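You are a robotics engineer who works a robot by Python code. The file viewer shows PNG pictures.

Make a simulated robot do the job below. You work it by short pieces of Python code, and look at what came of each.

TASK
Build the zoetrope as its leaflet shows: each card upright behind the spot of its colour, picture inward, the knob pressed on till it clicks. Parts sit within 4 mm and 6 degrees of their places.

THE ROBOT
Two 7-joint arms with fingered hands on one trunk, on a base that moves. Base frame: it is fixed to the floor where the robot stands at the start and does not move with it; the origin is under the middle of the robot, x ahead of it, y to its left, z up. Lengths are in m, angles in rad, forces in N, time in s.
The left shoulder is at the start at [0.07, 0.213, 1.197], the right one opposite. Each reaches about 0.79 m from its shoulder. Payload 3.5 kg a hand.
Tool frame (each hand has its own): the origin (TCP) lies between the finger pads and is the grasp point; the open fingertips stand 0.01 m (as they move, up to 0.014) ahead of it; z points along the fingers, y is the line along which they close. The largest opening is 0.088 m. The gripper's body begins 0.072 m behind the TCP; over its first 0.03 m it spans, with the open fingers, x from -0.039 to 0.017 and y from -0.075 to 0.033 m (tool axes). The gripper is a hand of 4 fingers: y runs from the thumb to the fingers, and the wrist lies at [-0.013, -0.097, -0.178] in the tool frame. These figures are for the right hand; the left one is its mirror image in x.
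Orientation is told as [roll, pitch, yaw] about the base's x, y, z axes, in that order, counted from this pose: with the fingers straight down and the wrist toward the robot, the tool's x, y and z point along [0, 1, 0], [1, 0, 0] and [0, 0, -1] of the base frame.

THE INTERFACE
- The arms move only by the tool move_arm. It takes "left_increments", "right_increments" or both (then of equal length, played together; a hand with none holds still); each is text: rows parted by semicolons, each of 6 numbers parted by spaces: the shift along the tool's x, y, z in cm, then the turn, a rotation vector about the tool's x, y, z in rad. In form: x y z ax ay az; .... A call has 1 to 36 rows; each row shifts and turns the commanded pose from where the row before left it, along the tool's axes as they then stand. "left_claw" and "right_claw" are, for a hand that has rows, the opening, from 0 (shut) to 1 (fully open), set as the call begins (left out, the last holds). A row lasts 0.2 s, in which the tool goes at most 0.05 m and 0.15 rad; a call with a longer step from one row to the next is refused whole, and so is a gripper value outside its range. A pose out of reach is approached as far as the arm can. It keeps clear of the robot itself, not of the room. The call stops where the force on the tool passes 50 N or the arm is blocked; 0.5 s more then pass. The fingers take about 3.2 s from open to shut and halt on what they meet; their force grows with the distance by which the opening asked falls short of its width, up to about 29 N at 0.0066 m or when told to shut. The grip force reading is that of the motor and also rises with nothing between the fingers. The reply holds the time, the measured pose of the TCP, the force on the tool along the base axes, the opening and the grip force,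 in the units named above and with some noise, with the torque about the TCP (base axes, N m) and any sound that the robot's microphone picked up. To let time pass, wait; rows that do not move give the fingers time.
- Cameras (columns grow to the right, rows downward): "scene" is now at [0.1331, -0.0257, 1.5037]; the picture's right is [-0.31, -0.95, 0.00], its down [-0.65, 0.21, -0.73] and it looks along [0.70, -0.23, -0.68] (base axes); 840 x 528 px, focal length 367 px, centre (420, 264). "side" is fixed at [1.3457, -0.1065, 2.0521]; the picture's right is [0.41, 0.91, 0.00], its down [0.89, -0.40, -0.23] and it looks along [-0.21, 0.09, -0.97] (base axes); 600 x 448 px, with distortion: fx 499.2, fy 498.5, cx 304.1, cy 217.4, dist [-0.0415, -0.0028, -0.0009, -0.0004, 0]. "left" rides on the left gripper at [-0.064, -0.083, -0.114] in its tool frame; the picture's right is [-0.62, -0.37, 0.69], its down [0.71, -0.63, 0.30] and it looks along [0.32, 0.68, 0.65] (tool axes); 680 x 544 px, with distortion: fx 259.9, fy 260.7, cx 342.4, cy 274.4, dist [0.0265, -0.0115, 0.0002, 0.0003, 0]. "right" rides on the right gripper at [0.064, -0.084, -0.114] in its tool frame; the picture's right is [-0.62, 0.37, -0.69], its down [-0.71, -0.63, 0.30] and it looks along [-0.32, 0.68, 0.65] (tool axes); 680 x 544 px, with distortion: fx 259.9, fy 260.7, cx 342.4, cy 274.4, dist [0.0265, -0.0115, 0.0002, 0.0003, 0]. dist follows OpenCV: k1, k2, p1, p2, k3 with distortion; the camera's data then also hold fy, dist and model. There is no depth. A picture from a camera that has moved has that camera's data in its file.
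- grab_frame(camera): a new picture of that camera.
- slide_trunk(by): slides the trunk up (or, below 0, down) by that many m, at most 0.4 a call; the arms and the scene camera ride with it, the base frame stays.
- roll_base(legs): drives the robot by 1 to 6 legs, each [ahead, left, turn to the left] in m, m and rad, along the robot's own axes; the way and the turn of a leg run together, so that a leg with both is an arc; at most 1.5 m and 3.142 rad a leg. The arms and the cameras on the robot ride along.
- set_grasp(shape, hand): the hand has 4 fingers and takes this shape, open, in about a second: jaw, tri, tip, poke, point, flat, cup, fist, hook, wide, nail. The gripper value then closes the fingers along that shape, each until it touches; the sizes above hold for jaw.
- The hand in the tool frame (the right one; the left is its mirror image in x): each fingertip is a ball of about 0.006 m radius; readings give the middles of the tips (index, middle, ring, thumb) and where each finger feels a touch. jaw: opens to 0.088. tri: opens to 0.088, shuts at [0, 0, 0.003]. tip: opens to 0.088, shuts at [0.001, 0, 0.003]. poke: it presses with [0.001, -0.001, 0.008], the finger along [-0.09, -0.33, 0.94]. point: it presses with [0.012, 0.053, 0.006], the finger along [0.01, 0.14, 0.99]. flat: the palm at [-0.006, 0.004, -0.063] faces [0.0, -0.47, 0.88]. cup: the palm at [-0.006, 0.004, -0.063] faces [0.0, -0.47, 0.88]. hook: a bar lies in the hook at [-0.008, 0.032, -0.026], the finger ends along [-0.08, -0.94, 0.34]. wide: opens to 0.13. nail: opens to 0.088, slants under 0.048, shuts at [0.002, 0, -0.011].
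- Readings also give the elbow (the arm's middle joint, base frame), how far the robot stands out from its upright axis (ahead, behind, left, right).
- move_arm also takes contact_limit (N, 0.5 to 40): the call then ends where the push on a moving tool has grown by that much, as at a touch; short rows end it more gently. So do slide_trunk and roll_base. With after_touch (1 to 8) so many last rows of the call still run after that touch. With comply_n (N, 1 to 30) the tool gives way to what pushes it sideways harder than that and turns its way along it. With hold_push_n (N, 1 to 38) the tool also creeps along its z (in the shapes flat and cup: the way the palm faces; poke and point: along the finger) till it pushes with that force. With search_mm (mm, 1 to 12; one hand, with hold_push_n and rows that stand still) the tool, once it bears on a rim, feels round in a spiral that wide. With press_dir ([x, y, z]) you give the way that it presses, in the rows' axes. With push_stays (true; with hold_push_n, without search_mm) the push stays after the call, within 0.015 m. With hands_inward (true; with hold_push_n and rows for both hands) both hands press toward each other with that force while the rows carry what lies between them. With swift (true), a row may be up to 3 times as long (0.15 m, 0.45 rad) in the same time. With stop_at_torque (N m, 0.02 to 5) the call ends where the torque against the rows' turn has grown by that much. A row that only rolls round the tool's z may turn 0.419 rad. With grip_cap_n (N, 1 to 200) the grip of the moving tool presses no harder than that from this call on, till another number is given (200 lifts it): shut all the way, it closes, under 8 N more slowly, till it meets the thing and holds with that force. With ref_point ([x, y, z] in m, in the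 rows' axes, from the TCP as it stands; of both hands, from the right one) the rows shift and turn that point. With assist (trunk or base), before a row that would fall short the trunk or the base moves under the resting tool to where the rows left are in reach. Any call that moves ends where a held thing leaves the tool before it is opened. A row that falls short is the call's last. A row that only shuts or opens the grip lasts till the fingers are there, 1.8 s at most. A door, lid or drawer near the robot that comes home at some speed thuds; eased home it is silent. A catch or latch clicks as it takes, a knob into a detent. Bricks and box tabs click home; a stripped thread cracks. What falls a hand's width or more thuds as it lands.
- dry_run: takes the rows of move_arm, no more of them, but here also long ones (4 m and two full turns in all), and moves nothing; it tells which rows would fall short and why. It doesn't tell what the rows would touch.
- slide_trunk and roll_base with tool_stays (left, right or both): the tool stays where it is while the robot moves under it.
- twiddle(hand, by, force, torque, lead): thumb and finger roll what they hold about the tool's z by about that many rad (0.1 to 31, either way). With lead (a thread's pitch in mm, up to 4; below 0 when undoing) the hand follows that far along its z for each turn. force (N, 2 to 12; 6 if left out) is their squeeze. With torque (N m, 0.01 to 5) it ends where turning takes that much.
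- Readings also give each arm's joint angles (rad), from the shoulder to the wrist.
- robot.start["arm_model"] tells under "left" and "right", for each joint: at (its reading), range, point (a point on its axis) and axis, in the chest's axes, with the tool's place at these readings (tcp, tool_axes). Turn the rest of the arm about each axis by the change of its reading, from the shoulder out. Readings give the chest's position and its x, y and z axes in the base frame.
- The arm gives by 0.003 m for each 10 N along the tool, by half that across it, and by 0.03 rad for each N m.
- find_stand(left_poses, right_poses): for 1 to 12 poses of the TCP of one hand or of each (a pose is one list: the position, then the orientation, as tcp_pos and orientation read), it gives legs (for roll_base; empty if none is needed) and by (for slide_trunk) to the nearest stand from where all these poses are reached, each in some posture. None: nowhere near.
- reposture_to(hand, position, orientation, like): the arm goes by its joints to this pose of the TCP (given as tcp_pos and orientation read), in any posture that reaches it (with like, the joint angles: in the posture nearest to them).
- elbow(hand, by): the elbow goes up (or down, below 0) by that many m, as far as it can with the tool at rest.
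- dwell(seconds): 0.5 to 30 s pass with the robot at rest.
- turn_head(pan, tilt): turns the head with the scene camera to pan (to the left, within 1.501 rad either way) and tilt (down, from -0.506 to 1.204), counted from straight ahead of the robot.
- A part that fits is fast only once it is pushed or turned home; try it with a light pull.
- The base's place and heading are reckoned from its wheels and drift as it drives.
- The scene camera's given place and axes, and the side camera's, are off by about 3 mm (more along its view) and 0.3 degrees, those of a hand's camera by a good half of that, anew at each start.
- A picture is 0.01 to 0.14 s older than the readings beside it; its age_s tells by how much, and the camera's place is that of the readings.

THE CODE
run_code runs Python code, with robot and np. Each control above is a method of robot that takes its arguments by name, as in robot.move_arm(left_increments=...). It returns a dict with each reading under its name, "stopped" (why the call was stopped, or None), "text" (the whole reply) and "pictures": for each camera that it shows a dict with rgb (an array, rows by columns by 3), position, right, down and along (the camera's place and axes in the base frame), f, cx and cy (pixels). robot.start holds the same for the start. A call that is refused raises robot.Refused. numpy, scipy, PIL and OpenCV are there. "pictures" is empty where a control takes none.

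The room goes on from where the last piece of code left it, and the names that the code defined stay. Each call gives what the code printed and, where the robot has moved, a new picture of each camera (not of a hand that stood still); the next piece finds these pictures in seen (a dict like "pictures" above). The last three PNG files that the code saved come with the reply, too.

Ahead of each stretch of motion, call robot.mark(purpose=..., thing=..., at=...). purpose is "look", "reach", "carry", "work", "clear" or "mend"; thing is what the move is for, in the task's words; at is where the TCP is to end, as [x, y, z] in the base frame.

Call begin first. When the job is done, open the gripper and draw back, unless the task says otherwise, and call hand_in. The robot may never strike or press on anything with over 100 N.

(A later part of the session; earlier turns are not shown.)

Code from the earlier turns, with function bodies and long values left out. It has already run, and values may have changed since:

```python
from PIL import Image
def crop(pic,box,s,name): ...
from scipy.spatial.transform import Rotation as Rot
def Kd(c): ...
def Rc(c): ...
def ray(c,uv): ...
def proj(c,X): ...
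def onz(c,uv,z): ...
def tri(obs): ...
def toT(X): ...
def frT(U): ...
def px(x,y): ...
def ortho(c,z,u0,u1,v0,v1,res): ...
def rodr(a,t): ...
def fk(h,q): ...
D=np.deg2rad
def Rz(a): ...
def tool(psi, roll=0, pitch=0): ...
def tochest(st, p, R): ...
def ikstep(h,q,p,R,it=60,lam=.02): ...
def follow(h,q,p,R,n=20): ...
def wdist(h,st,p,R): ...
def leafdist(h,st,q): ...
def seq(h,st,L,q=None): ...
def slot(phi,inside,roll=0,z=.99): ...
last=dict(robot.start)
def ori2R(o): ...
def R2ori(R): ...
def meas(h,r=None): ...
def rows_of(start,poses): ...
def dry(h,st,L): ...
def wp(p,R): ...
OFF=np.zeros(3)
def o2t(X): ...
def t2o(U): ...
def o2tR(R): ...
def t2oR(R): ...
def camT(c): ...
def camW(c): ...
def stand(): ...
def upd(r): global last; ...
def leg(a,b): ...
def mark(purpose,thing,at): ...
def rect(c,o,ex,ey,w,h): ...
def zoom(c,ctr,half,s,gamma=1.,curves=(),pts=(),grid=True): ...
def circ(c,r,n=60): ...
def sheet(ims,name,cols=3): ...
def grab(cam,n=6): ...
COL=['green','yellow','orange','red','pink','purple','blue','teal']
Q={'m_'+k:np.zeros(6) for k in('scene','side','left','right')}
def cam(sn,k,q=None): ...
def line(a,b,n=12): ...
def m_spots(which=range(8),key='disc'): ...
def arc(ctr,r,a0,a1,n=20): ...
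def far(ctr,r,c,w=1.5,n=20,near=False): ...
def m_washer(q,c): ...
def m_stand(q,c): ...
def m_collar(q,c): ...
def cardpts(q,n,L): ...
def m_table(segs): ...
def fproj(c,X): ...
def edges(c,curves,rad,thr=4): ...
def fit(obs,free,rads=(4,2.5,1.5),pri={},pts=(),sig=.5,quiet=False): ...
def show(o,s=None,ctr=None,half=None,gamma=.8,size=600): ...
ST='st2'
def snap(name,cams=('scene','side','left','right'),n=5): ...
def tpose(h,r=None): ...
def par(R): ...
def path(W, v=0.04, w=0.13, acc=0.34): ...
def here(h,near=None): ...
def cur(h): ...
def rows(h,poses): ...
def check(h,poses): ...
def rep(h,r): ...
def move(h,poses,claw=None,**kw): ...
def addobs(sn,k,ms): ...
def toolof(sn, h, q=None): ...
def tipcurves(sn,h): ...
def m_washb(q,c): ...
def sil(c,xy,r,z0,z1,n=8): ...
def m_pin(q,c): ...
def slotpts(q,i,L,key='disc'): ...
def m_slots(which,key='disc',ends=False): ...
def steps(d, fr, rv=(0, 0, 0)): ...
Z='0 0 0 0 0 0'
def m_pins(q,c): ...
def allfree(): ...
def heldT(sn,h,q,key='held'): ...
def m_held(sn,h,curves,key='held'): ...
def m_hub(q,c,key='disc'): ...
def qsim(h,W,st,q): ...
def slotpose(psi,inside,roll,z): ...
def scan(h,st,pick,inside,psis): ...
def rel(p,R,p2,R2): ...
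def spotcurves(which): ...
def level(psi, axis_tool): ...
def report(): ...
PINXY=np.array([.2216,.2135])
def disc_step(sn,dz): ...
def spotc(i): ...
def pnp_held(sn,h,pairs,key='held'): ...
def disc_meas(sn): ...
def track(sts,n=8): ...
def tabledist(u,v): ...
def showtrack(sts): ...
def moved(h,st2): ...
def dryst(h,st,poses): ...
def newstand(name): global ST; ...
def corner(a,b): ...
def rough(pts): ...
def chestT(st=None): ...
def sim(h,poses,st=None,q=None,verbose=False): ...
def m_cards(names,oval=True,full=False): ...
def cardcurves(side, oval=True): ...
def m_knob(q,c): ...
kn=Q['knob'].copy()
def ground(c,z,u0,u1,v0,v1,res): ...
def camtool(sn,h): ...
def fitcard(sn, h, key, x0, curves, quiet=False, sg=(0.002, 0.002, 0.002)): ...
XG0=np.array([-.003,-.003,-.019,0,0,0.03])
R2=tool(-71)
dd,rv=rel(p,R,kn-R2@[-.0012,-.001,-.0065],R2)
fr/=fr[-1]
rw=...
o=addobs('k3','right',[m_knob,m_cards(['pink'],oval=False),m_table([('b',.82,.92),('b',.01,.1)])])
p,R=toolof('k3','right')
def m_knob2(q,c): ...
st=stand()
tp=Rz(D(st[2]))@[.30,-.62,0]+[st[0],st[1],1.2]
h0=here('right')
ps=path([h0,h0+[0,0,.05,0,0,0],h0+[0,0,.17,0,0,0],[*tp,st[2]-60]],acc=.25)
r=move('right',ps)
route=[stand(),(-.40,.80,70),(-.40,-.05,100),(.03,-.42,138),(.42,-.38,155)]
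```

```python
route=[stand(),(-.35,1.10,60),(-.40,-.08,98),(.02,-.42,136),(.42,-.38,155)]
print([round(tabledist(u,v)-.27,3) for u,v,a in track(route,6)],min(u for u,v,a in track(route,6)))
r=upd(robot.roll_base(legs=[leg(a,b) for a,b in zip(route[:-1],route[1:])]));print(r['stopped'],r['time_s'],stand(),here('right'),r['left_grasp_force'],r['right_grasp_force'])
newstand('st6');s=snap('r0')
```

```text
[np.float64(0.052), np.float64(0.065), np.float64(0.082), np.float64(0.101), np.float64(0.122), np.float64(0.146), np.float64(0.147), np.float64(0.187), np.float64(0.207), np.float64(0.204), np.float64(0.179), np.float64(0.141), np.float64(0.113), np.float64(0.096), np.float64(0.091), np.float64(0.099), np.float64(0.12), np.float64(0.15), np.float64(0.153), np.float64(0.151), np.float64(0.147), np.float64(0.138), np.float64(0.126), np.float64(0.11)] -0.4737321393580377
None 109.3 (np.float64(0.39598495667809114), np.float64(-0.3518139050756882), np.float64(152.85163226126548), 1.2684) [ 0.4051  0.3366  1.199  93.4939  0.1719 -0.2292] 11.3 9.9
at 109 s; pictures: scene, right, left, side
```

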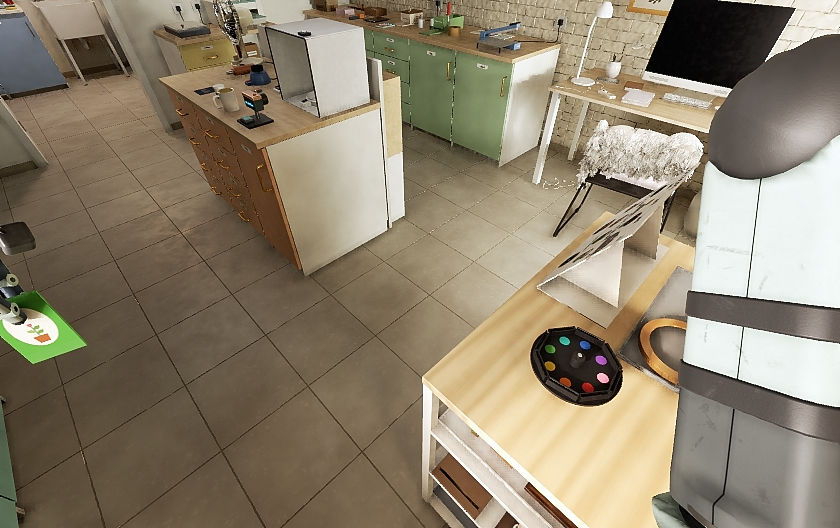

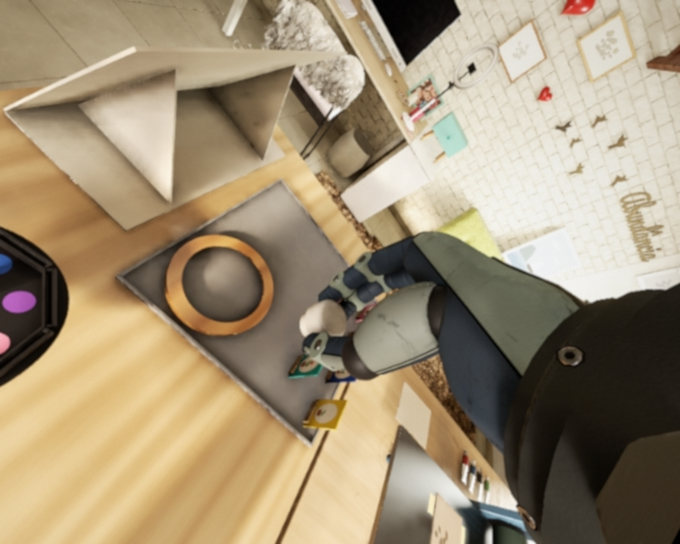

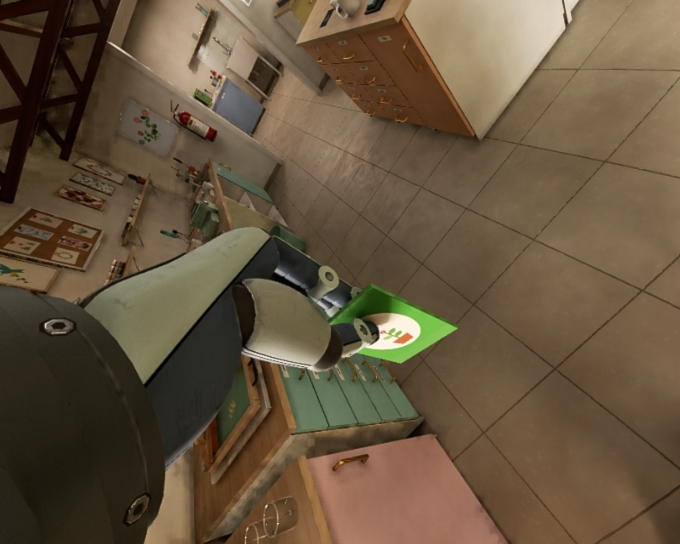

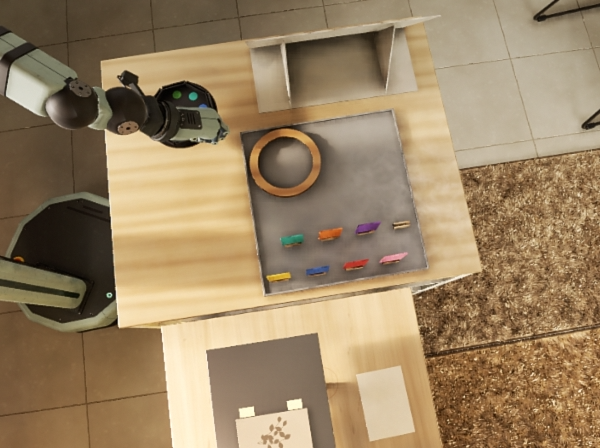

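```python
rough([('r0','scene',corner(0,0),(422,377)),('r0','scene',corner(0,1),(606,212)),('r0','scene',lambda q:np.r_[PINXY,.9517],(580,354))])
o1=addobs('r0','scene',[m_spots(key='dp'),m_table([('r',.02,.5),('f',.02,.4)])]);o2=addobs('r0','right',[m_spots([5],key='dp'),m_cards(['yellow']),m_table([('l',.25,.48),('b',.2,.38)])])
fit([o1,o2],[ST,'e_r0scene','e_r0right'],rads=(4,2,1.5));OFF[:]=Q[ST];print(stand())
XG1=XG0.copy();Ra=rodr([0,1.,0],-.15);XG1[:3]=[0,-.002,.003]+Ra@(XG0[:3]-[0,-.002,.003]);XG1[3:]=[0,-.15,.03]
o3=fitcard('r0','left','x_g',XG1,cardcurves(-1));print(last['left_fingertips'],last['left_touch'])
o4=fitcard('k5','left','x_g2',XG0,cardcurves(-1))
sheet([show(o1),show(o2),show(o3),show(o4),zoom(cam('r0','right'),(325,320),50,6,gamma=1.2),zoom(cam('r0','side'),(80,260),85,3.5,curves=[circ([*stand()[:2],.2],.265)])],'a.png')
```

```text
rough [-0.0118 -0.0106 -0.0188] [ 0.6602  0.1691  0.4713 -1.5338 -0.8778  0.6317]
r0/scene:156,0.08 r0/right:71,0.22
st6 [-0.011  -0.0132 -0.0143] +- [0.0009 0.0009 0.0012]
e_r0scene [-0.0001  0.0003 -0.      0.0004 -0.0003 -0.0001] +- [0.0008 0.0008 0.0007 0.0009 0.001  0.001 ]
e_r0right [ 0.0001 -0.0003  0.0004  0.0005 -0.0001  0.0002] +- [0.0008 0.0008 0.0004 0.0009 0.001  0.0011]
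(np.float64(0.40395733634530095), np.float64(-0.3788894840782525), np.float64(153.25007859722072), 1.2684)
r0/left:100,0.13
x_g [-0.0027 -0.0002 -0.0177  0.0774 -0.0189  0.1606] +- [0.0003 0.0005 0.0007 0.0034 0.0031 0.0042]
[[-0.0084, 0.0008, 0.0029], [0.0067, 0.0038, 0.0036], [0.0207, -0.0044, -0.0551], [-0.0003, -0.0086, 0.0018]] [[-0.0074, -0.0013, 0.0035], [0.0067, -0.0001, 0.0026], None, [-0.0006, -0.0034, 0.0024]]
k5/left:100,0.12
x_g2 [-0.0028 -0.0006 -0.0182  0.0919  0.0068  0.1083] +- [0.0003 0.0005 0.0007 0.0034 0.0027 0.0046]
at 109 s; pictures: a.png
```

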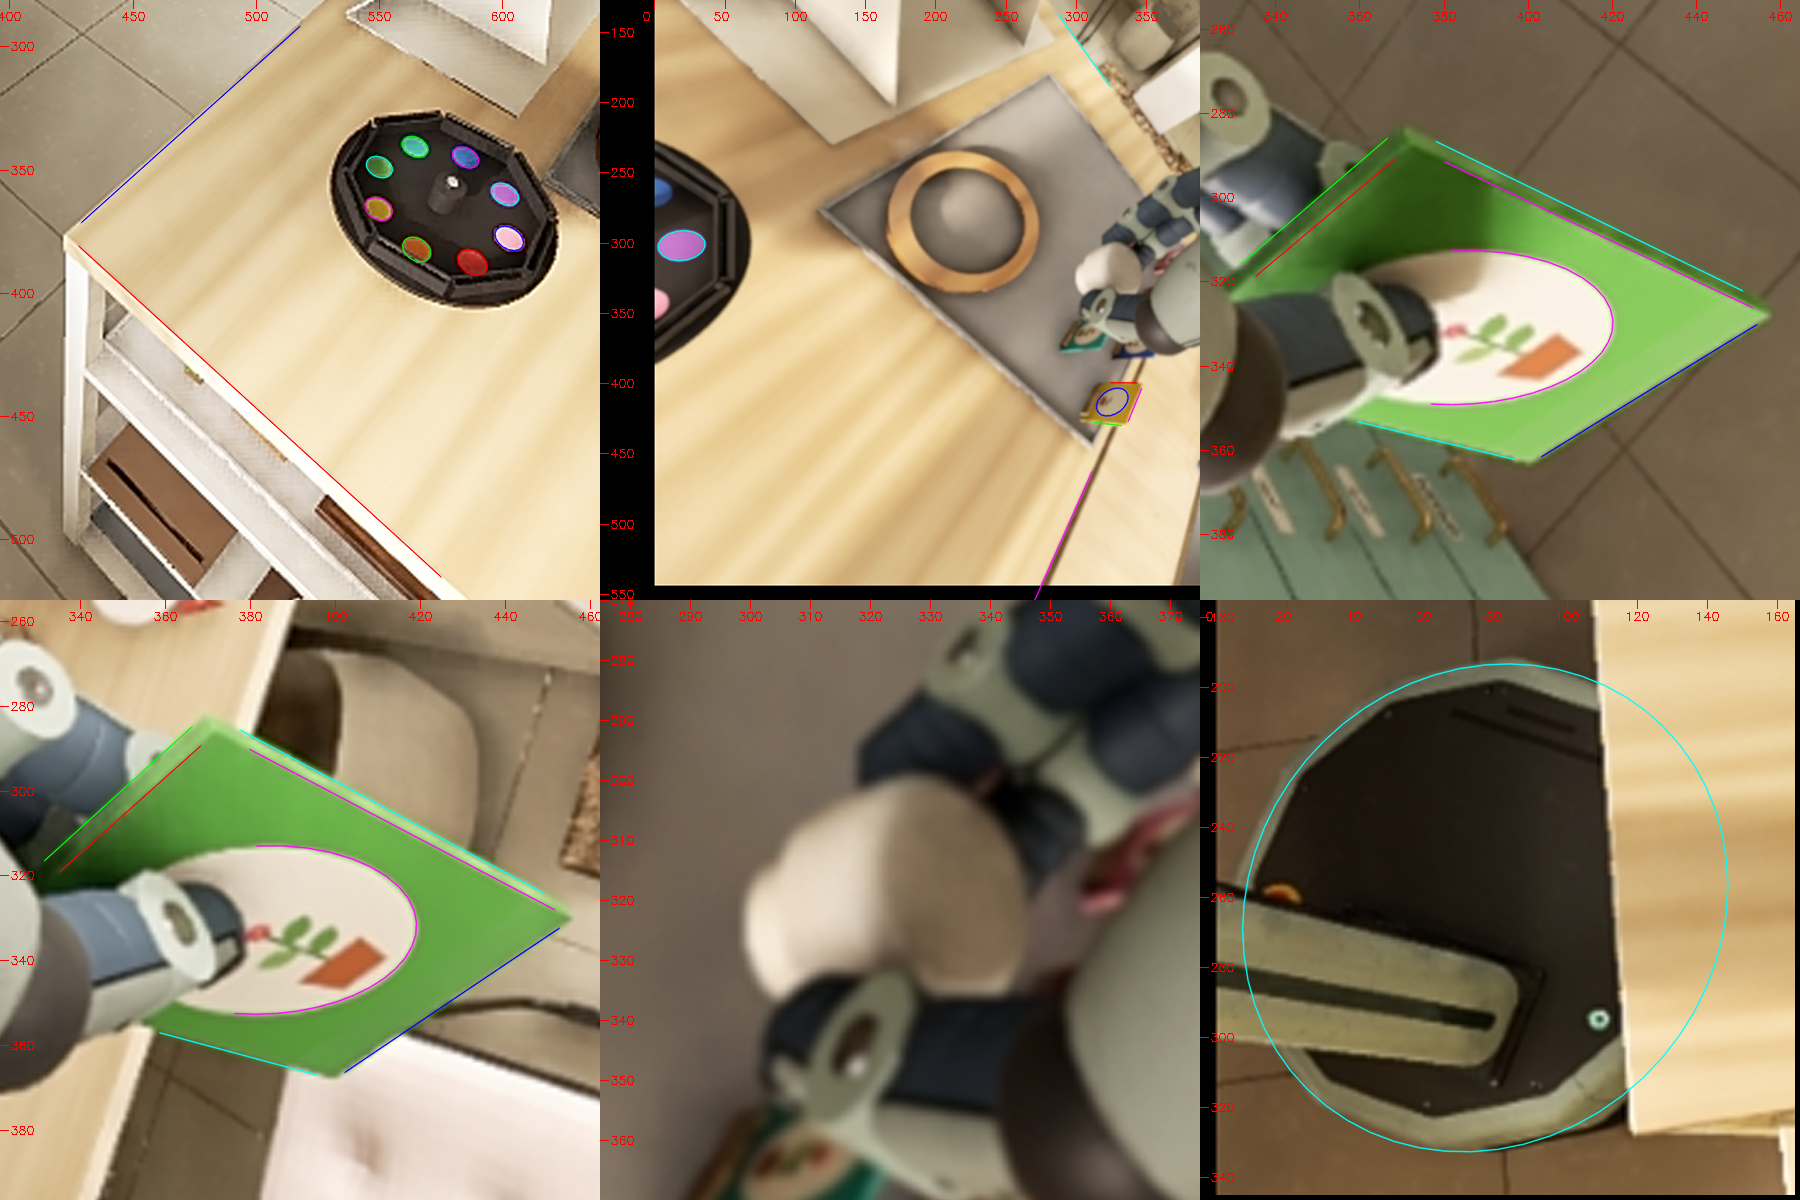

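```python
SX,SY=PINXY
def phi(n): return (np.rad2deg(Q['dp'][3])+45*COL.index(n))%360
def slotpose(psi,inside,roll,z):
    a=D(psi if inside else psi+180);return np.array([SX+.0748*np.cos(a),SY+.0748*np.sin(a),z,psi,roll,0])
def pickpose(n,psi,roll,z=.935,dv=0): return np.array([Q['c_'+n][0],Q['c_'+n][1]+dv,z,psi+1.1,roll,0])
def up(x,z): y=np.array(x,float).copy();y[2]=z;return y
def chain(st,stops,h='right',q=None,dry=True,x=None):
    x=moved(h,st) if x is None else x;allp=[]
    for n,y in stops:
        y=np.array(list(y)+[0]*(6-len(y)),float);ps=path([x,up(x,max(x[2]+.001,1.14)),up(y,1.14),y],v=.048,w=.145,acc=.5);print(n,end=' ');q=sim(h,ps,st=st,q=q);x=y;allp+=ps[len(ps)%4+3::4] if (len(ps)%4+3)<len(ps) else ps[-1:]
    if dry: dryst(h,st,allp[:36])
    return q
print({n:round(phi(n)) for n in COL})
for st in[(.45,-.305,160,1.268),(.55,-.305,165,1.268),(.55,-.305,165,1.2),(.62,-.305,168,1.2)]:
    print(st);chain(st,[('knob',[SX,SY,.965,110]),('y',pickpose('yellow',0,0)),('Y',slotpose(233,1,0,.995)),('o',pickpose('orange',0,15,dv=-.005)),('O',slotpose(-82,1,15,.995))])
```

```text
{'green': 188, 'yellow': 233, 'orange': 278, 'red': 323, 'pink': 8, 'purple': 53, 'blue': 98, 'teal': 143}
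(0.45, -0.305, 160, 1.268)
knob rows 9 err 0.0002 margin 0.04 wd 0.311 leaflet [0.509 0.316 0.286 0.163 0.163] q [ 1.89 -0.35 -0.88  2.22 -0.46  0.55  0.85] elbow [ 0.173 -0.063  1.341]
y rows 18 err 0.0002 margin 0.04 wd 0.497 leaflet [0.351 0.324 0.288 0.191 0.191] q [ 1.92  0.96 -1.    1.34 -0.06 -0.51  1.63] elbow [0.411 0.208 1.304]
Y rows 31 err 0.0001 margin 0.18 wd 0.409 leaflet [0.358 0.197 0.173 0.173 0.217] q [ 2.09  0.31 -0.75  1.69 -1.25 -0.39 -1.42] elbow [0.263 0.105 1.387]
o rows 31 err 0.0001 margin 0.18 wd 0.568 leaflet [0.327 0.212 0.181 0.177 0.177] q [ 1.58  1.02 -0.6   0.76  0.13 -0.72  1.77] elbow [0.416 0.21  1.247]
O rows 16 err 0.0368 margin 0.15 wd 0.482 leaflet [0.332 0.207 0.144 0.144 0.148] q [ 1.93  0.61  0.35  1.22  1.22 -1.36  2.86] elbow [0.288 0.151 1.331]
   dry: right hand would fall short: row 24 (row 24: joint 5, 7 at its end (1 is at the shoulder); short by 0.022 m and 0.035 rad; another posture of the arm reaches the last pose; with assist the robot looks for a place from which the rows are in reach)
(0.55, -0.305, 165, 1.268)
knob rows 10 err 0.0001 margin 0.05 wd 0.367 leaflet [0.535 0.329 0.286 0.172 0.172] q [ 1.92 -0.32 -0.81  2.   -0.31  0.3   1.03] elbow [ 0.255 -0.082  1.348]
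y rows 18 err 0.0002 margin 0.04 wd 0.488 leaflet [0.383 0.336 0.288 0.191 0.191] q [ 1.92  0.87 -0.96  1.4  -0.03 -0.58  1.75] elbow [0.442 0.194 1.312]
Y rows 31 err 0.0002 margin 0.21 wd 0.460 leaflet [0.391 0.192 0.173 0.173 0.217] q [ 2.01  0.37 -0.64  1.38 -1.23 -0.41 -1.14] elbow [0.328 0.101 1.364]
o rows 31 err 0.0001 margin 0.22 wd 0.572 leaflet [0.361 0.206 0.181 0.177 0.177] q [ 1.55  0.97 -0.57  0.71  0.16 -0.84  1.87] elbow [0.458 0.201 1.241]
O rows 16 err 0.0002 margin 0.04 wd 0.501 leaflet [0.364 0.238 0.176 0.176 0.187] q [ 1.81  0.57  0.57  0.97  1.4  -1.28  2.91] elbow [0.331 0.124 1.308]
   dry: every row is in reach
(0.55, -0.305, 165, 1.2)
knob rows 9 err 0.0001 margin 0.05 wd 0.349 leaflet [0.52  0.332 0.286 0.171 0.171] q [ 2.15 -0.32 -0.81  2.07 -0.35  0.17  0.89] elbow [ 0.279 -0.088  1.34 ]
y rows 18 err 0.0001 margin 0.04 wd 0.471 leaflet [0.388 0.34  0.288 0.191 0.191] q [ 2.2   0.8  -1.12  1.5   0.09 -0.64  1.59] elbow [0.447 0.18  1.301]
Y rows 31 err 0.0001 margin 0.16 wd 0.451 leaflet [0.398 0.194 0.173 0.173 0.217] q [ 2.22  0.37 -0.64  1.45 -1.2  -0.55 -1.09] elbow [0.352 0.094 1.346]
o rows 31 err 0.0002 margin 0.16 wd 0.556 leaflet [0.352 0.207 0.181 0.177 0.177] q [ 1.88  0.92 -0.78  0.88  0.25 -0.83  1.73] elbow [0.448 0.198 1.231]
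O rows 16 err 0.0002 margin 0.04 wd 0.491 leaflet [0.358 0.233 0.176 0.176 0.187] q [ 2.02  0.49  0.34  1.05  1.42 -1.47  2.86] elbow [0.333 0.109 1.291]
   dry: every row is in reach
(0.62, -0.305, 168, 1.2)
knob rows 10 err 0.0001 margin 0.04 wd 0.397 leaflet [0.547 0.337 0.286 0.179 0.179] q [ 2.03 -0.34 -0.91  1.85 -0.41  0.02  1.05] elbow [ 0.325 -0.103  1.311]
y rows 18 err 0.0001 margin 0.04 wd 0.473 leaflet [0.407 0.344 0.288 0.191 0.191] q [ 2.11  0.72 -1.1   1.48 -0.03 -0.72  1.76] elbow [0.466 0.165 1.294]
Y rows 31 err 0.0002 margin 0.12 wd 0.494 leaflet [0.407 0.184 0.173 0.173 0.217] q [ 2.05  0.4  -0.61  1.07 -1.33 -0.53 -0.79] elbow [0.386 0.096 1.302]
o rows 31 err 0.0002 margin 0.12 wd 0.567 leaflet [0.38  0.196 0.181 0.177 0.177] q [ 1.78  0.89 -0.78  0.78  0.14 -0.97  1.89] elbow [0.482 0.189 1.216]
O rows 16 err 0.0099 margin 0.05 wd 0.538 leaflet [0.384 0.24  0.177 0.177 0.187] q [ 1.83  0.29 -0.02  0.69  1.15 -1.93  2.95] elbow [0.343 0.059 1.246]
   dry: every row is in reach
at 109 s; pictures: scene, side
```

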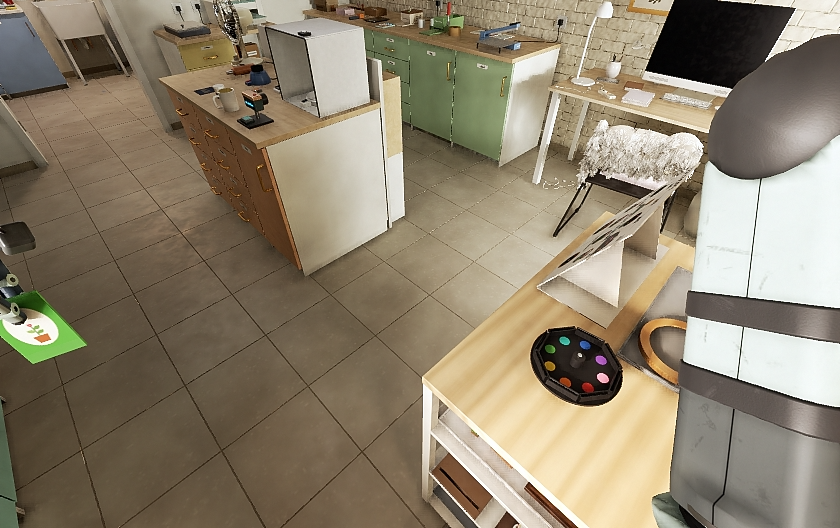

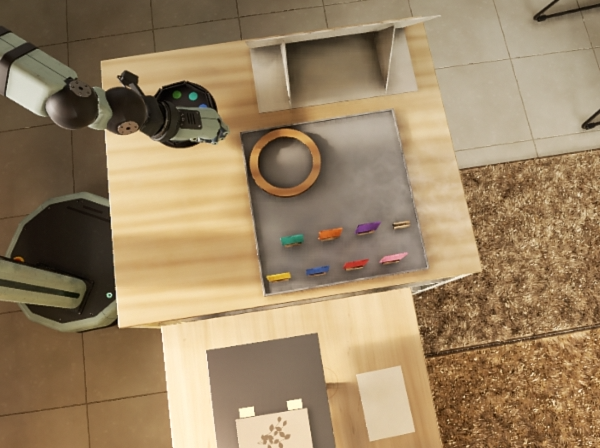

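```python
for st in[(.62,-.305,160,1.2),(.68,-.305,160,1.2),(.68,-.305,166,1.2)]:
    print(st);chain(st,[('knob',[SX,SY,.965,100]),('y',pickpose('yellow',0,0)),('Y',slotpose(233,1,0,.995)),('o',pickpose('orange',180,-22,dv=-.005)),('O',slotpose(98,0,-22,.995))])
for st in[(.78,-.295,166,1.2),(.85,-.26,172,1.2)]:
    print(st,tabledist(*st[:2]));chain(st,[('o',pickpose('orange',180,-15,dv=-.003)),('O',slotpose(98,0,-15,.995)),('r',pickpose('red',180,-25,dv=-.003)),('R',slotpose(143,0,-25,.995))])
for st in[(.94,-.195,180,1.2),(.94,-.195,174,1.15)]:
    print(st,tabledist(*st[:2]));chain(st,[('r',pickpose('red',180,-8,dv=-.003)),('R',slotpose(143,0,-8,.995)),('p',pickpose('pink',180,-33,dv=-.005)),('P',slotpose(188,0,-33,.995)),('u',pickpose('purple',180,-28,dv=-.005)),('U',slotpose(233,0,-28,.995))])
```

```text
(0.62, -0.305, 160, 1.2)
knob rows 11 err 0.0001 margin 0.05 wd 0.434 leaflet [0.55  0.344 0.288 0.185 0.185] q [ 2.14 -0.34 -0.56  1.69 -0.08 -0.23  1.13] elbow [ 0.364 -0.076  1.332]
y rows 17 err 0.0001 margin 0.04 wd 0.477 leaflet [0.437 0.35  0.29  0.191 0.191] q [ 2.11  0.61 -0.87  1.46  0.2  -0.77  1.68] elbow [0.5   0.163 1.304]
Y rows 31 err 0.0001 margin 0.20 wd 0.518 leaflet [0.409 0.186 0.173 0.173 0.217] q [ 1.98  0.36 -0.29  0.94 -1.16 -0.72 -0.78] elbow [0.423 0.113 1.285]
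o rows 17 err 0.0002 margin 0.22 wd 0.560 leaflet [0.418 0.195 0.181 0.177 0.177] q [ 2.33  1.38 -0.58  0.67 -0.73 -0.69 -1.35] elbow [0.687 0.208 1.21 ]
O rows 16 err 0.0002 margin 0.04 wd 0.456 leaflet [0.542 0.422 0.351 0.212 0.212] q [ 2.22 -0.35 -0.14  1.55  0.55 -0.72  0.78] elbow [ 0.372 -0.093  1.347]
   dry: right hand would fall short: row 20 (row 20: the arm would meet the robot's body; short by 0.045 m and 0.122 rad; another posture of the arm reaches the last pose; with assist the robot looks for a place from which the rows are in reach)
(0.68, -0.305, 160, 1.2)
knob rows 12 err 0.0002 margin 0.05 wd 0.487 leaflet [0.551 0.344 0.288 0.19  0.19 ] q [ 2.02 -0.34 -0.62  1.4  -0.12 -0.41  1.22] elbow [ 0.412 -0.069  1.302]
y rows 17 err 0.0001 margin 0.05 wd 0.490 leaflet [0.464 0.35  0.29  0.191 0.191] q [ 2.04  0.51 -0.81  1.39  0.14 -0.88  1.8 ] elbow [0.531 0.149 1.295]
Y rows 31 err 0.0002 margin 0.19 wd 0.566 leaflet [0.413 0.192 0.173 0.173 0.217] q [ 1.67  0.41  0.31  0.4  -0.88 -1.19 -0.8 ] elbow [0.469 0.115 1.202]
o rows 17 err 0.0002 margin 0.04 wd 0.559 leaflet [0.415 0.196 0.181 0.177 0.177] q [ 1.88  1.25 -0.36  0.55 -0.9  -0.54 -1.05] elbow [0.705 0.214 1.2  ]
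O rows 16 err 0.0002 margin 0.04 wd 0.514 leaflet [0.542 0.423 0.351 0.212 0.212] q [ 2.03 -0.36 -0.2   1.16  0.65 -0.91  0.64] elbow [ 0.41  -0.085  1.299]
   dry: right hand would fall short: row 21 (row 21: the arm would meet the robot's body; short by 0.012 m and 0.035 rad; another posture of the arm reaches the last pose; with assist the robot looks for a place from which the rows are in reach)
(0.68, -0.305, 166, 1.2)
knob rows 11 err 0.0001 margin 0.04 wd 0.466 leaflet [0.559 0.342 0.288 0.185 0.185] q [ 1.96 -0.34 -0.86  1.51 -0.33 -0.32  1.33] elbow [ 0.385 -0.094  1.291]
y rows 17 err 0.0001 margin 0.05 wd 0.484 leaflet [0.442 0.348 0.29  0.191 0.191] q [ 2.03  0.59 -0.99  1.42 -0.06 -0.84  1.89] elbow [0.504 0.149 1.289]
Y rows 31 err 0.0002 margin 0.08 wd 0.547 leaflet [0.399 0.177 0.171 0.173 0.217] q [ 1.74  0.52  0.03  0.47 -1.18 -0.99 -0.58] elbow [0.453 0.122 1.216]
o rows 17 err 0.0002 margin 0.04 wd 0.559 leaflet [0.404 0.183 0.178 0.177 0.177] q [ 2.28  1.39 -0.68  0.61 -0.83 -0.6  -1.18] elbow [0.698 0.212 1.206]
O rows 16 err 0.0002 margin 0.05 wd 0.491 leaflet [0.532 0.423 0.351 0.212 0.212] q [ 2.09 -0.34 -0.37  1.36  0.37 -0.86  0.86] elbow [ 0.395 -0.106  1.317]
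   dry: every row is in reach
(0.78, -0.295, 166, 1.2) 0.3034237960345233
o rows 13 err 0.0002 margin 0.31 wd 0.580 leaflet [0.596 0.531 0.489 0.401 0.401] q [ 1.74  1.28  0.19  0.48 -0.45 -0.84 -1.28] elbow [0.745 0.223 1.187]
O rows 16 err 0.0002 margin 0.05 wd 0.566 leaflet [0.552 0.398 0.354 0.212 0.212] q [ 1.81 -0.29 -0.77  0.76 -0.28 -1.13  1.41] elbow [ 0.474 -0.067  1.249]
r rows 18 err 0.0002 margin 0.04 wd 0.589 leaflet [0.571 0.402 0.354 0.218 0.218] q [ 1.37  1.42  0.87  0.37 -0.09 -0.9  -1.87] elbow [0.776 0.222 1.169]
R rows 17 err 0.0817 margin 0.04 wd 0.535 leaflet [0.498 0.365 0.314 0.18  0.18 ] q [ 1.58 -0.09 -2.36  0.08 -1.41  0.14  1.97] elbow [ 0.478 -0.009  1.225]
   dry: right hand would fall short: row 11 (row 11: the arm is stretched; short by 0.006 m and 0.0 rad; another posture of the arm reaches the last pose; with assist the robot looks for a place from which the rows are in reach)
(0.85, -0.26, 172, 1.2) 0.2957718715496793
o rows 12 err 0.0002 margin 0.32 wd 0.558 leaflet [0.599 0.548 0.489 0.401 0.401] q [ 1.82  1.19 -0.51  0.5  -0.96 -0.43 -0.66] elbow [0.754 0.25  1.199]
O rows 16 err 0.0109 margin 0.16 wd 0.592 leaflet [0.529 0.397 0.354 0.212 0.212] q [ 1.59 -0.07 -0.69  0.2   0.   -1.43  1.24] elbow [ 0.52  -0.002  1.185]
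r rows 18 err 0.0093 margin 0.05 wd 0.561 leaflet [0.521 0.39  0.354 0.218 0.218] q [ 1.34  1.24 -1.43  0.11 -1.01  0.69  0.1 ] elbow [0.789 0.255 1.181]
R rows 17 err 0.0002 margin 0.05 wd 0.505 leaflet [0.549 0.431 0.369 0.231 0.231] q [ 1.28 -0.35 -2.37  0.98 -1.31  0.21  1.57] elbow [ 0.526 -0.084  1.14 ]
   dry: right hand would fall short: row 7 (row 7: the arm is stretched; short by 0.01 m and 0.017 rad; another posture of the arm reaches the last pose; with assist the robot looks for a place from which the rows are in reach)
(0.94, -0.195, 180, 1.2) 0.29500000000000004
r rows 11 err 0.0002 margin 0.26 wd 0.563 leaflet [0.665 0.608 0.556 0.456 0.456] q [ 2.34  1.41 -0.69  0.58 -0.78 -0.73 -0.88] elbow [0.837 0.312 1.205]
R rows 17 err 0.0002 margin 0.15 wd 0.529 leaflet [0.61  0.398 0.347 0.231 0.231] q [ 1.84 -0.26 -1.04  1.06 -0.58 -0.37  1.08] elbow [ 0.588 -0.033  1.264]
p rows 18 err 0.0002 margin 0.15 wd 0.580 leaflet [0.585 0.404 0.351 0.221 0.221] q [ 1.76  1.45  0.04  0.47 -0.46 -0.51 -1.38] elbow [0.833 0.311 1.179]
P rows 17 err 0.0596 margin 0.04 wd 0.559 leaflet [0.516 0.343 0.286 0.171 0.171] q [ 1.62  0.2  -1.89  0.08 -1.04  0.07  1.09] elbow [0.59  0.102 1.224]
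u rows 16 err 0.0528 margin 0.04 wd 0.571 leaflet [0.52  0.351 0.291 0.167 0.167] q [ 1.36  1.12 -1.42  0.14 -0.82  0.53  0.33] elbow [0.772 0.295 1.175]
U rows 15 err 0.0025 margin 0.04 wd 0.571 leaflet [0.504 0.288 0.226 0.151 0.151] q [ 1.67  0.63 -0.04  0.33 -0.81 -0.65 -1.  ] elbow [0.633 0.191 1.195]
   dry: every row is in reach
(0.94, -0.195, 174, 1.15) 0.29500000000000004
r rows 12 err 0.0002 margin 0.29 wd 0.558 leaflet [0.669 0.631 0.568 0.479 0.479] q [ 2.19  1.23 -0.63  0.55 -0.93 -0.71 -0.66] elbow [0.845 0.314 1.179]
R rows 17 err 0.0002 margin 0.14 wd 0.550 leaflet [0.6   0.395 0.347 0.231 0.231] q [ 1.93 -0.26 -0.9   0.87 -0.54 -0.58  1.03] elbow [ 0.613 -0.001  1.235]
p rows 18 err 0.0002 margin 0.15 wd 0.572 leaflet [0.603 0.399 0.351 0.221 0.221] q [ 1.83  1.24 -0.44  0.36 -0.76 -0.4  -0.89] elbow [0.839 0.314 1.147]
P rows 17 err 0.0399 margin 0.04 wd 0.557 leaflet [0.532 0.358 0.301 0.183 0.183] q [ 1.7   0.07 -1.9   0.08 -1.06  0.07  1.09] elbow [0.614 0.102 1.198]
u rows 16 err 0.0357 margin 0.04 wd 0.568 leaflet [0.535 0.367 0.306 0.179 0.179] q [ 1.57  0.99 -1.68  0.1  -0.87  0.54  0.42] elbow [0.786 0.299 1.153]
U rows 15 err 0.0002 margin 0.04 wd 0.586 leaflet [0.515 0.294 0.226 0.151 0.151] q [ 1.57  0.31 -2.34  0.15 -0.41  1.16  0.99] elbow [0.635 0.162 1.17 ]
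   dry: every row is in reach
at 109 s; pictures: scene, side
```

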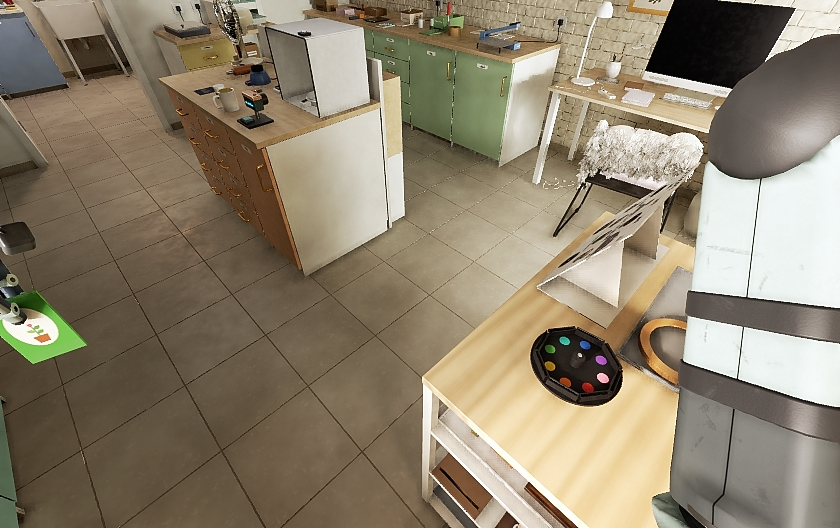

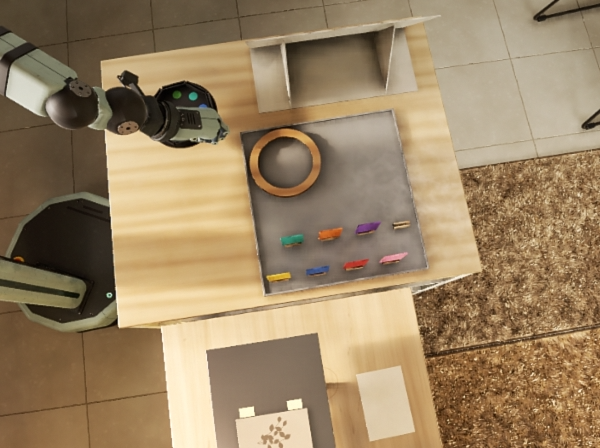

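```python
RA=(.635,-.307,169,1.2)
r=upd(robot.roll_base(legs=[leg(stand(),RA)]));print(r['stopped'],stand())
r=upd(robot.slide_trunk(by=-.065));print(r['stopped'],r['time_s'],stand(),here('right'))
newstand('st7');s=snap('r1')
o1=addobs('r1','scene',[m_spots(key='dp'),m_table([('r',.02,.5),('f',.02,.4)])]);o2=addobs('r1','right',[m_cards(['yellow','teal'])])
fit([o1],[ST,'e_r1scene'],rads=(6,4,2,1.5));OFF[:]=Q[ST];print(stand())
sheet([show(o1),show(o2)],'a.png')
```

```text
None (np.float64(0.6273486267696141), np.float64(-0.3041800378043022), np.float64(169.00641796331837), 1.2679)
None 113.0 (np.float64(0.6273486267696141), np.float64(-0.3041800378043022), np.float64(169.00641796331837), 1.2021) [  0.451    0.3602   1.1345 109.6481   0.0573  -0.1146]
r1/scene:156,0.10
st7 [-0.0072 -0.0129 -0.0135] +- [0.0013 0.0014 0.0025]
e_r1scene [ 0.      0.     -0.      0.0001 -0.0005 -0.    ] +- [0.0009 0.0009 0.0007 0.0011 0.0011 0.0012]
(np.float64(0.631404065716294), np.float64(-0.3034224571309538), np.float64(169.0513874254123), 1.2021)
at 113 s; pictures: scene, right, left, side, a.png
```

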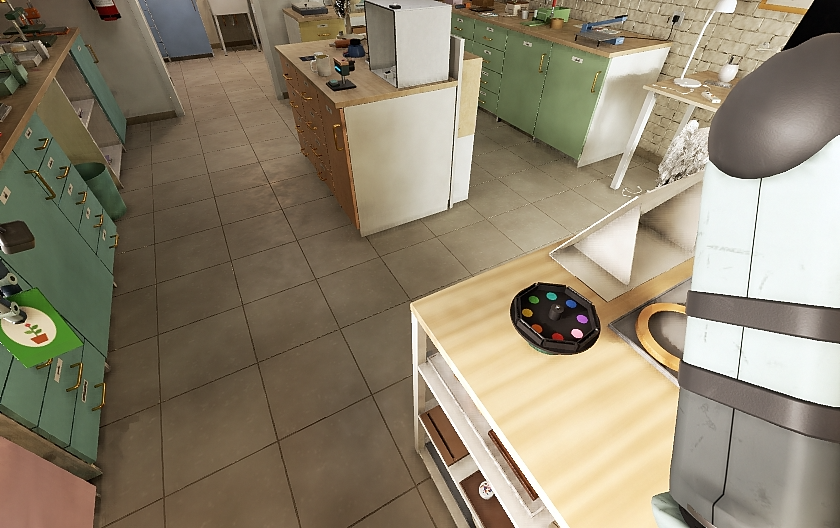

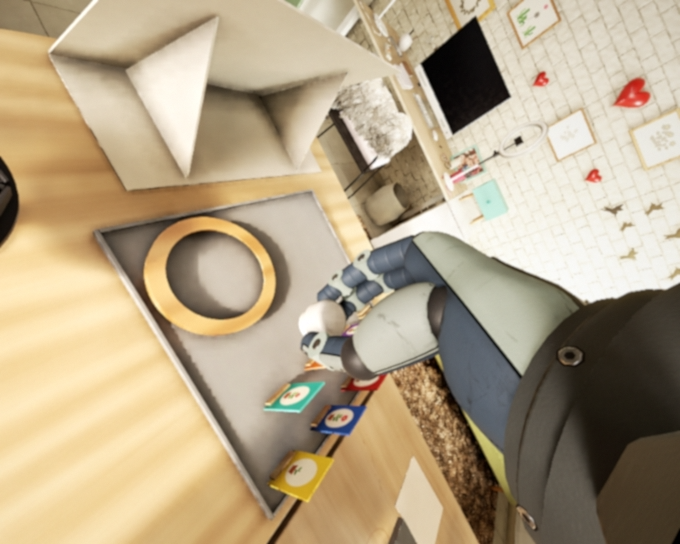

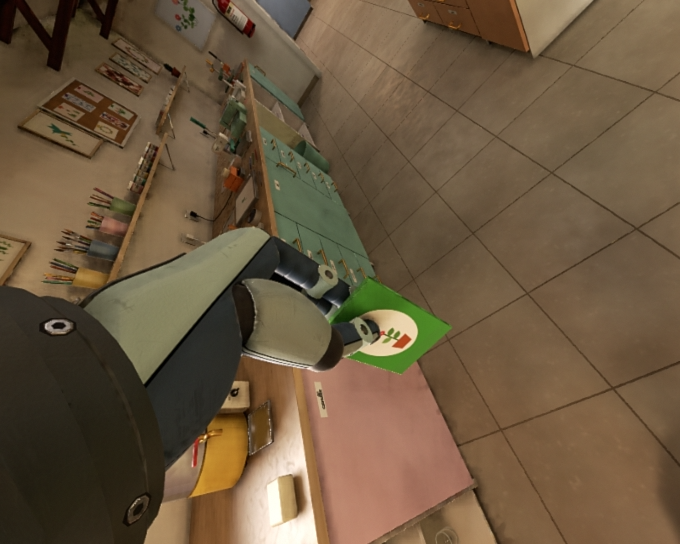

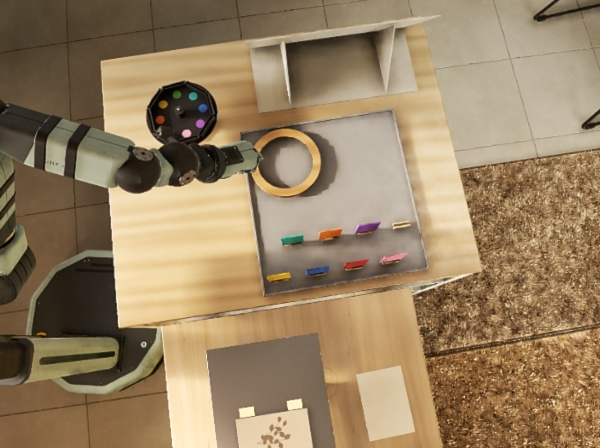

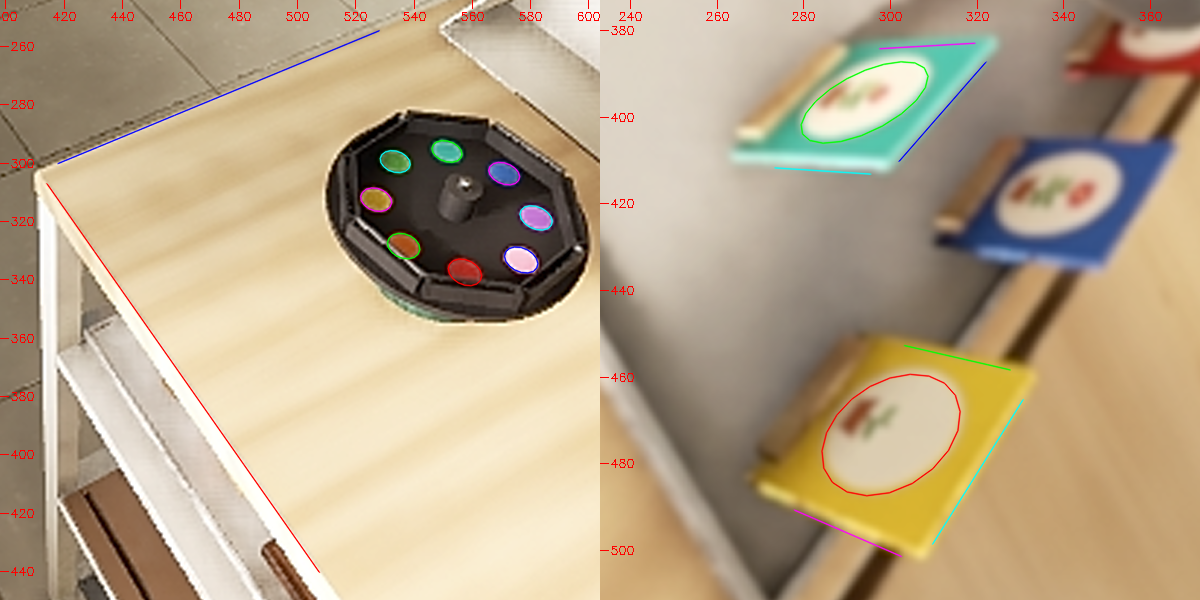

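```python
fit([o1,o2],[ST,'e_r1scene','e_r1right'],rads=(3,1.5),quiet=True);OFF[:]=Q[ST]
ps=path([here('right'),[SX,SY,1.09,120],[SX,SY,.995,120]]);q=check('right',ps)
r=move('right',ps)
s=snap('n1',('right','scene','side','left'))
def knobcurves():
    # tool-like axes, origin at the knob's top, z down; the camera lies toward azimuth -52 deg
    a=D(-52.5);r1,r2=.0123,.009
    e=lambda t,r,z:[r*np.cos(t),r*np.sin(t),z]
    return [arc([0,0,0],.0115,a+1.5,a+np.pi+.7,20),line(e(a+1.46,r1,.003),e(a+1.46,r1,.011),6),arc([0,0,.0125],r1,a+.5,a+1.3,8),arc([0,0,.022],r2,a-.45,a+.8,12)]
def knob_meas(sn,which=range(8)):
    o=addobs(sn,'right',[m_spots(which,key='dp')]);fit([o],['e_'+sn+'right'],rads=(6,3,1.5))
    ok=(sn,'right',[m_held(sn,'right',knobcurves())]);fit([ok],['held'],rads=(3,1.5),pri={'held':(K0,np.array([.01,.01,.0005,.1,.1,.001]))})
    pk,Rk=heldT(sn,'right',Q);b=pk+Rk@[0,0,.022];print('knob bottom - pin top',b-[*Q['dp'][:2],Q['pin'][1]],'axis',-Rk[:,2]);return (sn,'right',o[2]+ok[2])
K0=np.array([-.0003,-.0008,-.004,0,0,0]);Q['held']=K0.copy()
for sn in('k3','k4','k5'):
    fit([(sn,'right',[m_held(sn,'right',knobcurves())])],['held'],rads=(3,1.5),pri={'held':(K0-[0,0,.0015*(sn=='k3'),0,0,0],np.array([.01,.01,.0005,.1,.1,.001]))})
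o=knob_meas('n1',[0,1,2,3,4,7])
sheet([show(o,size=900),show(o,size=900,ctr=(310,325),half=45)],'a.png')
```

```text
rows 11 err 0.0000 margin 0.06 wd 0.390 leaflet [0.547 0.34  0.286 0.185 0.185] q [ 2.05 -0.33 -1.04  1.88 -0.58  0.09  0.87] elbow [ 0.333 -0.103  1.321]
every row is in reach
t 116.4 stop None at [  0.2221   0.2158   0.9951 119.7874  -0.2865   0.1146] F [-0.4001 -0.8306 -0.9   ] T [-0.04, 0.01, -0.02] gap 0.017 grip 9.3 
  q [2.189, -0.232, -0.838, 1.894, -0.387, 0.052, 0.763] elbow [ 0.3495 -0.0803  1.3545] {'left_touch': [[-0.0091, -0.0028, 0.0026], [0.008, -0.0015, 0.0026], None, [-0.0006, -0.0047, 0.0025]], 'right_touch': [[0.0065, 0.0093, 0.0035], [-0.0056, 0.0078, 0.0037], None, [-0.0007, -0.0138, 0.003]], "right joints allow a turn about the tool's z of": [4.014, -2.094], 'stops so far': 1}
k3/right:45,0.11
held [ 0.0002 -0.001  -0.0054 -0.0191  0.0024  0.    ] +- [0.0004 0.0006 0.0004 0.0278 0.0229 0.001 ]
k4/right:46,0.10
held [-0.0005  0.0014 -0.0037  0.0455 -0.0124  0.    ] +- [0.0003 0.0005 0.0004 0.0291 0.0212 0.001 ]
k5/right:45,0.15
held [-0.0011  0.0014 -0.0037  0.0584 -0.011   0.    ] +- [0.0003 0.0005 0.0004 0.03   0.0213 0.001 ]
n1/right:102,0.18
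e_n1right [-0.002  -0.0008 -0.0011 -0.0006  0.0004  0.0009] +- [0.0002 0.0002 0.0002 0.0011 0.0011 0.0009]
n1/right:44,0.13
held [-0.0005 -0.0013 -0.0039 -0.0439  0.0205  0.    ] +- [0.0004 0.0005 0.0004 0.0274 0.0231 0.001 ]
knob bottom - pin top [-0.0017  0.0008  0.0244] axis [ 0.037  -0.0282  0.9989]
at 116 s; pictures: scene, right, side, a.png
```

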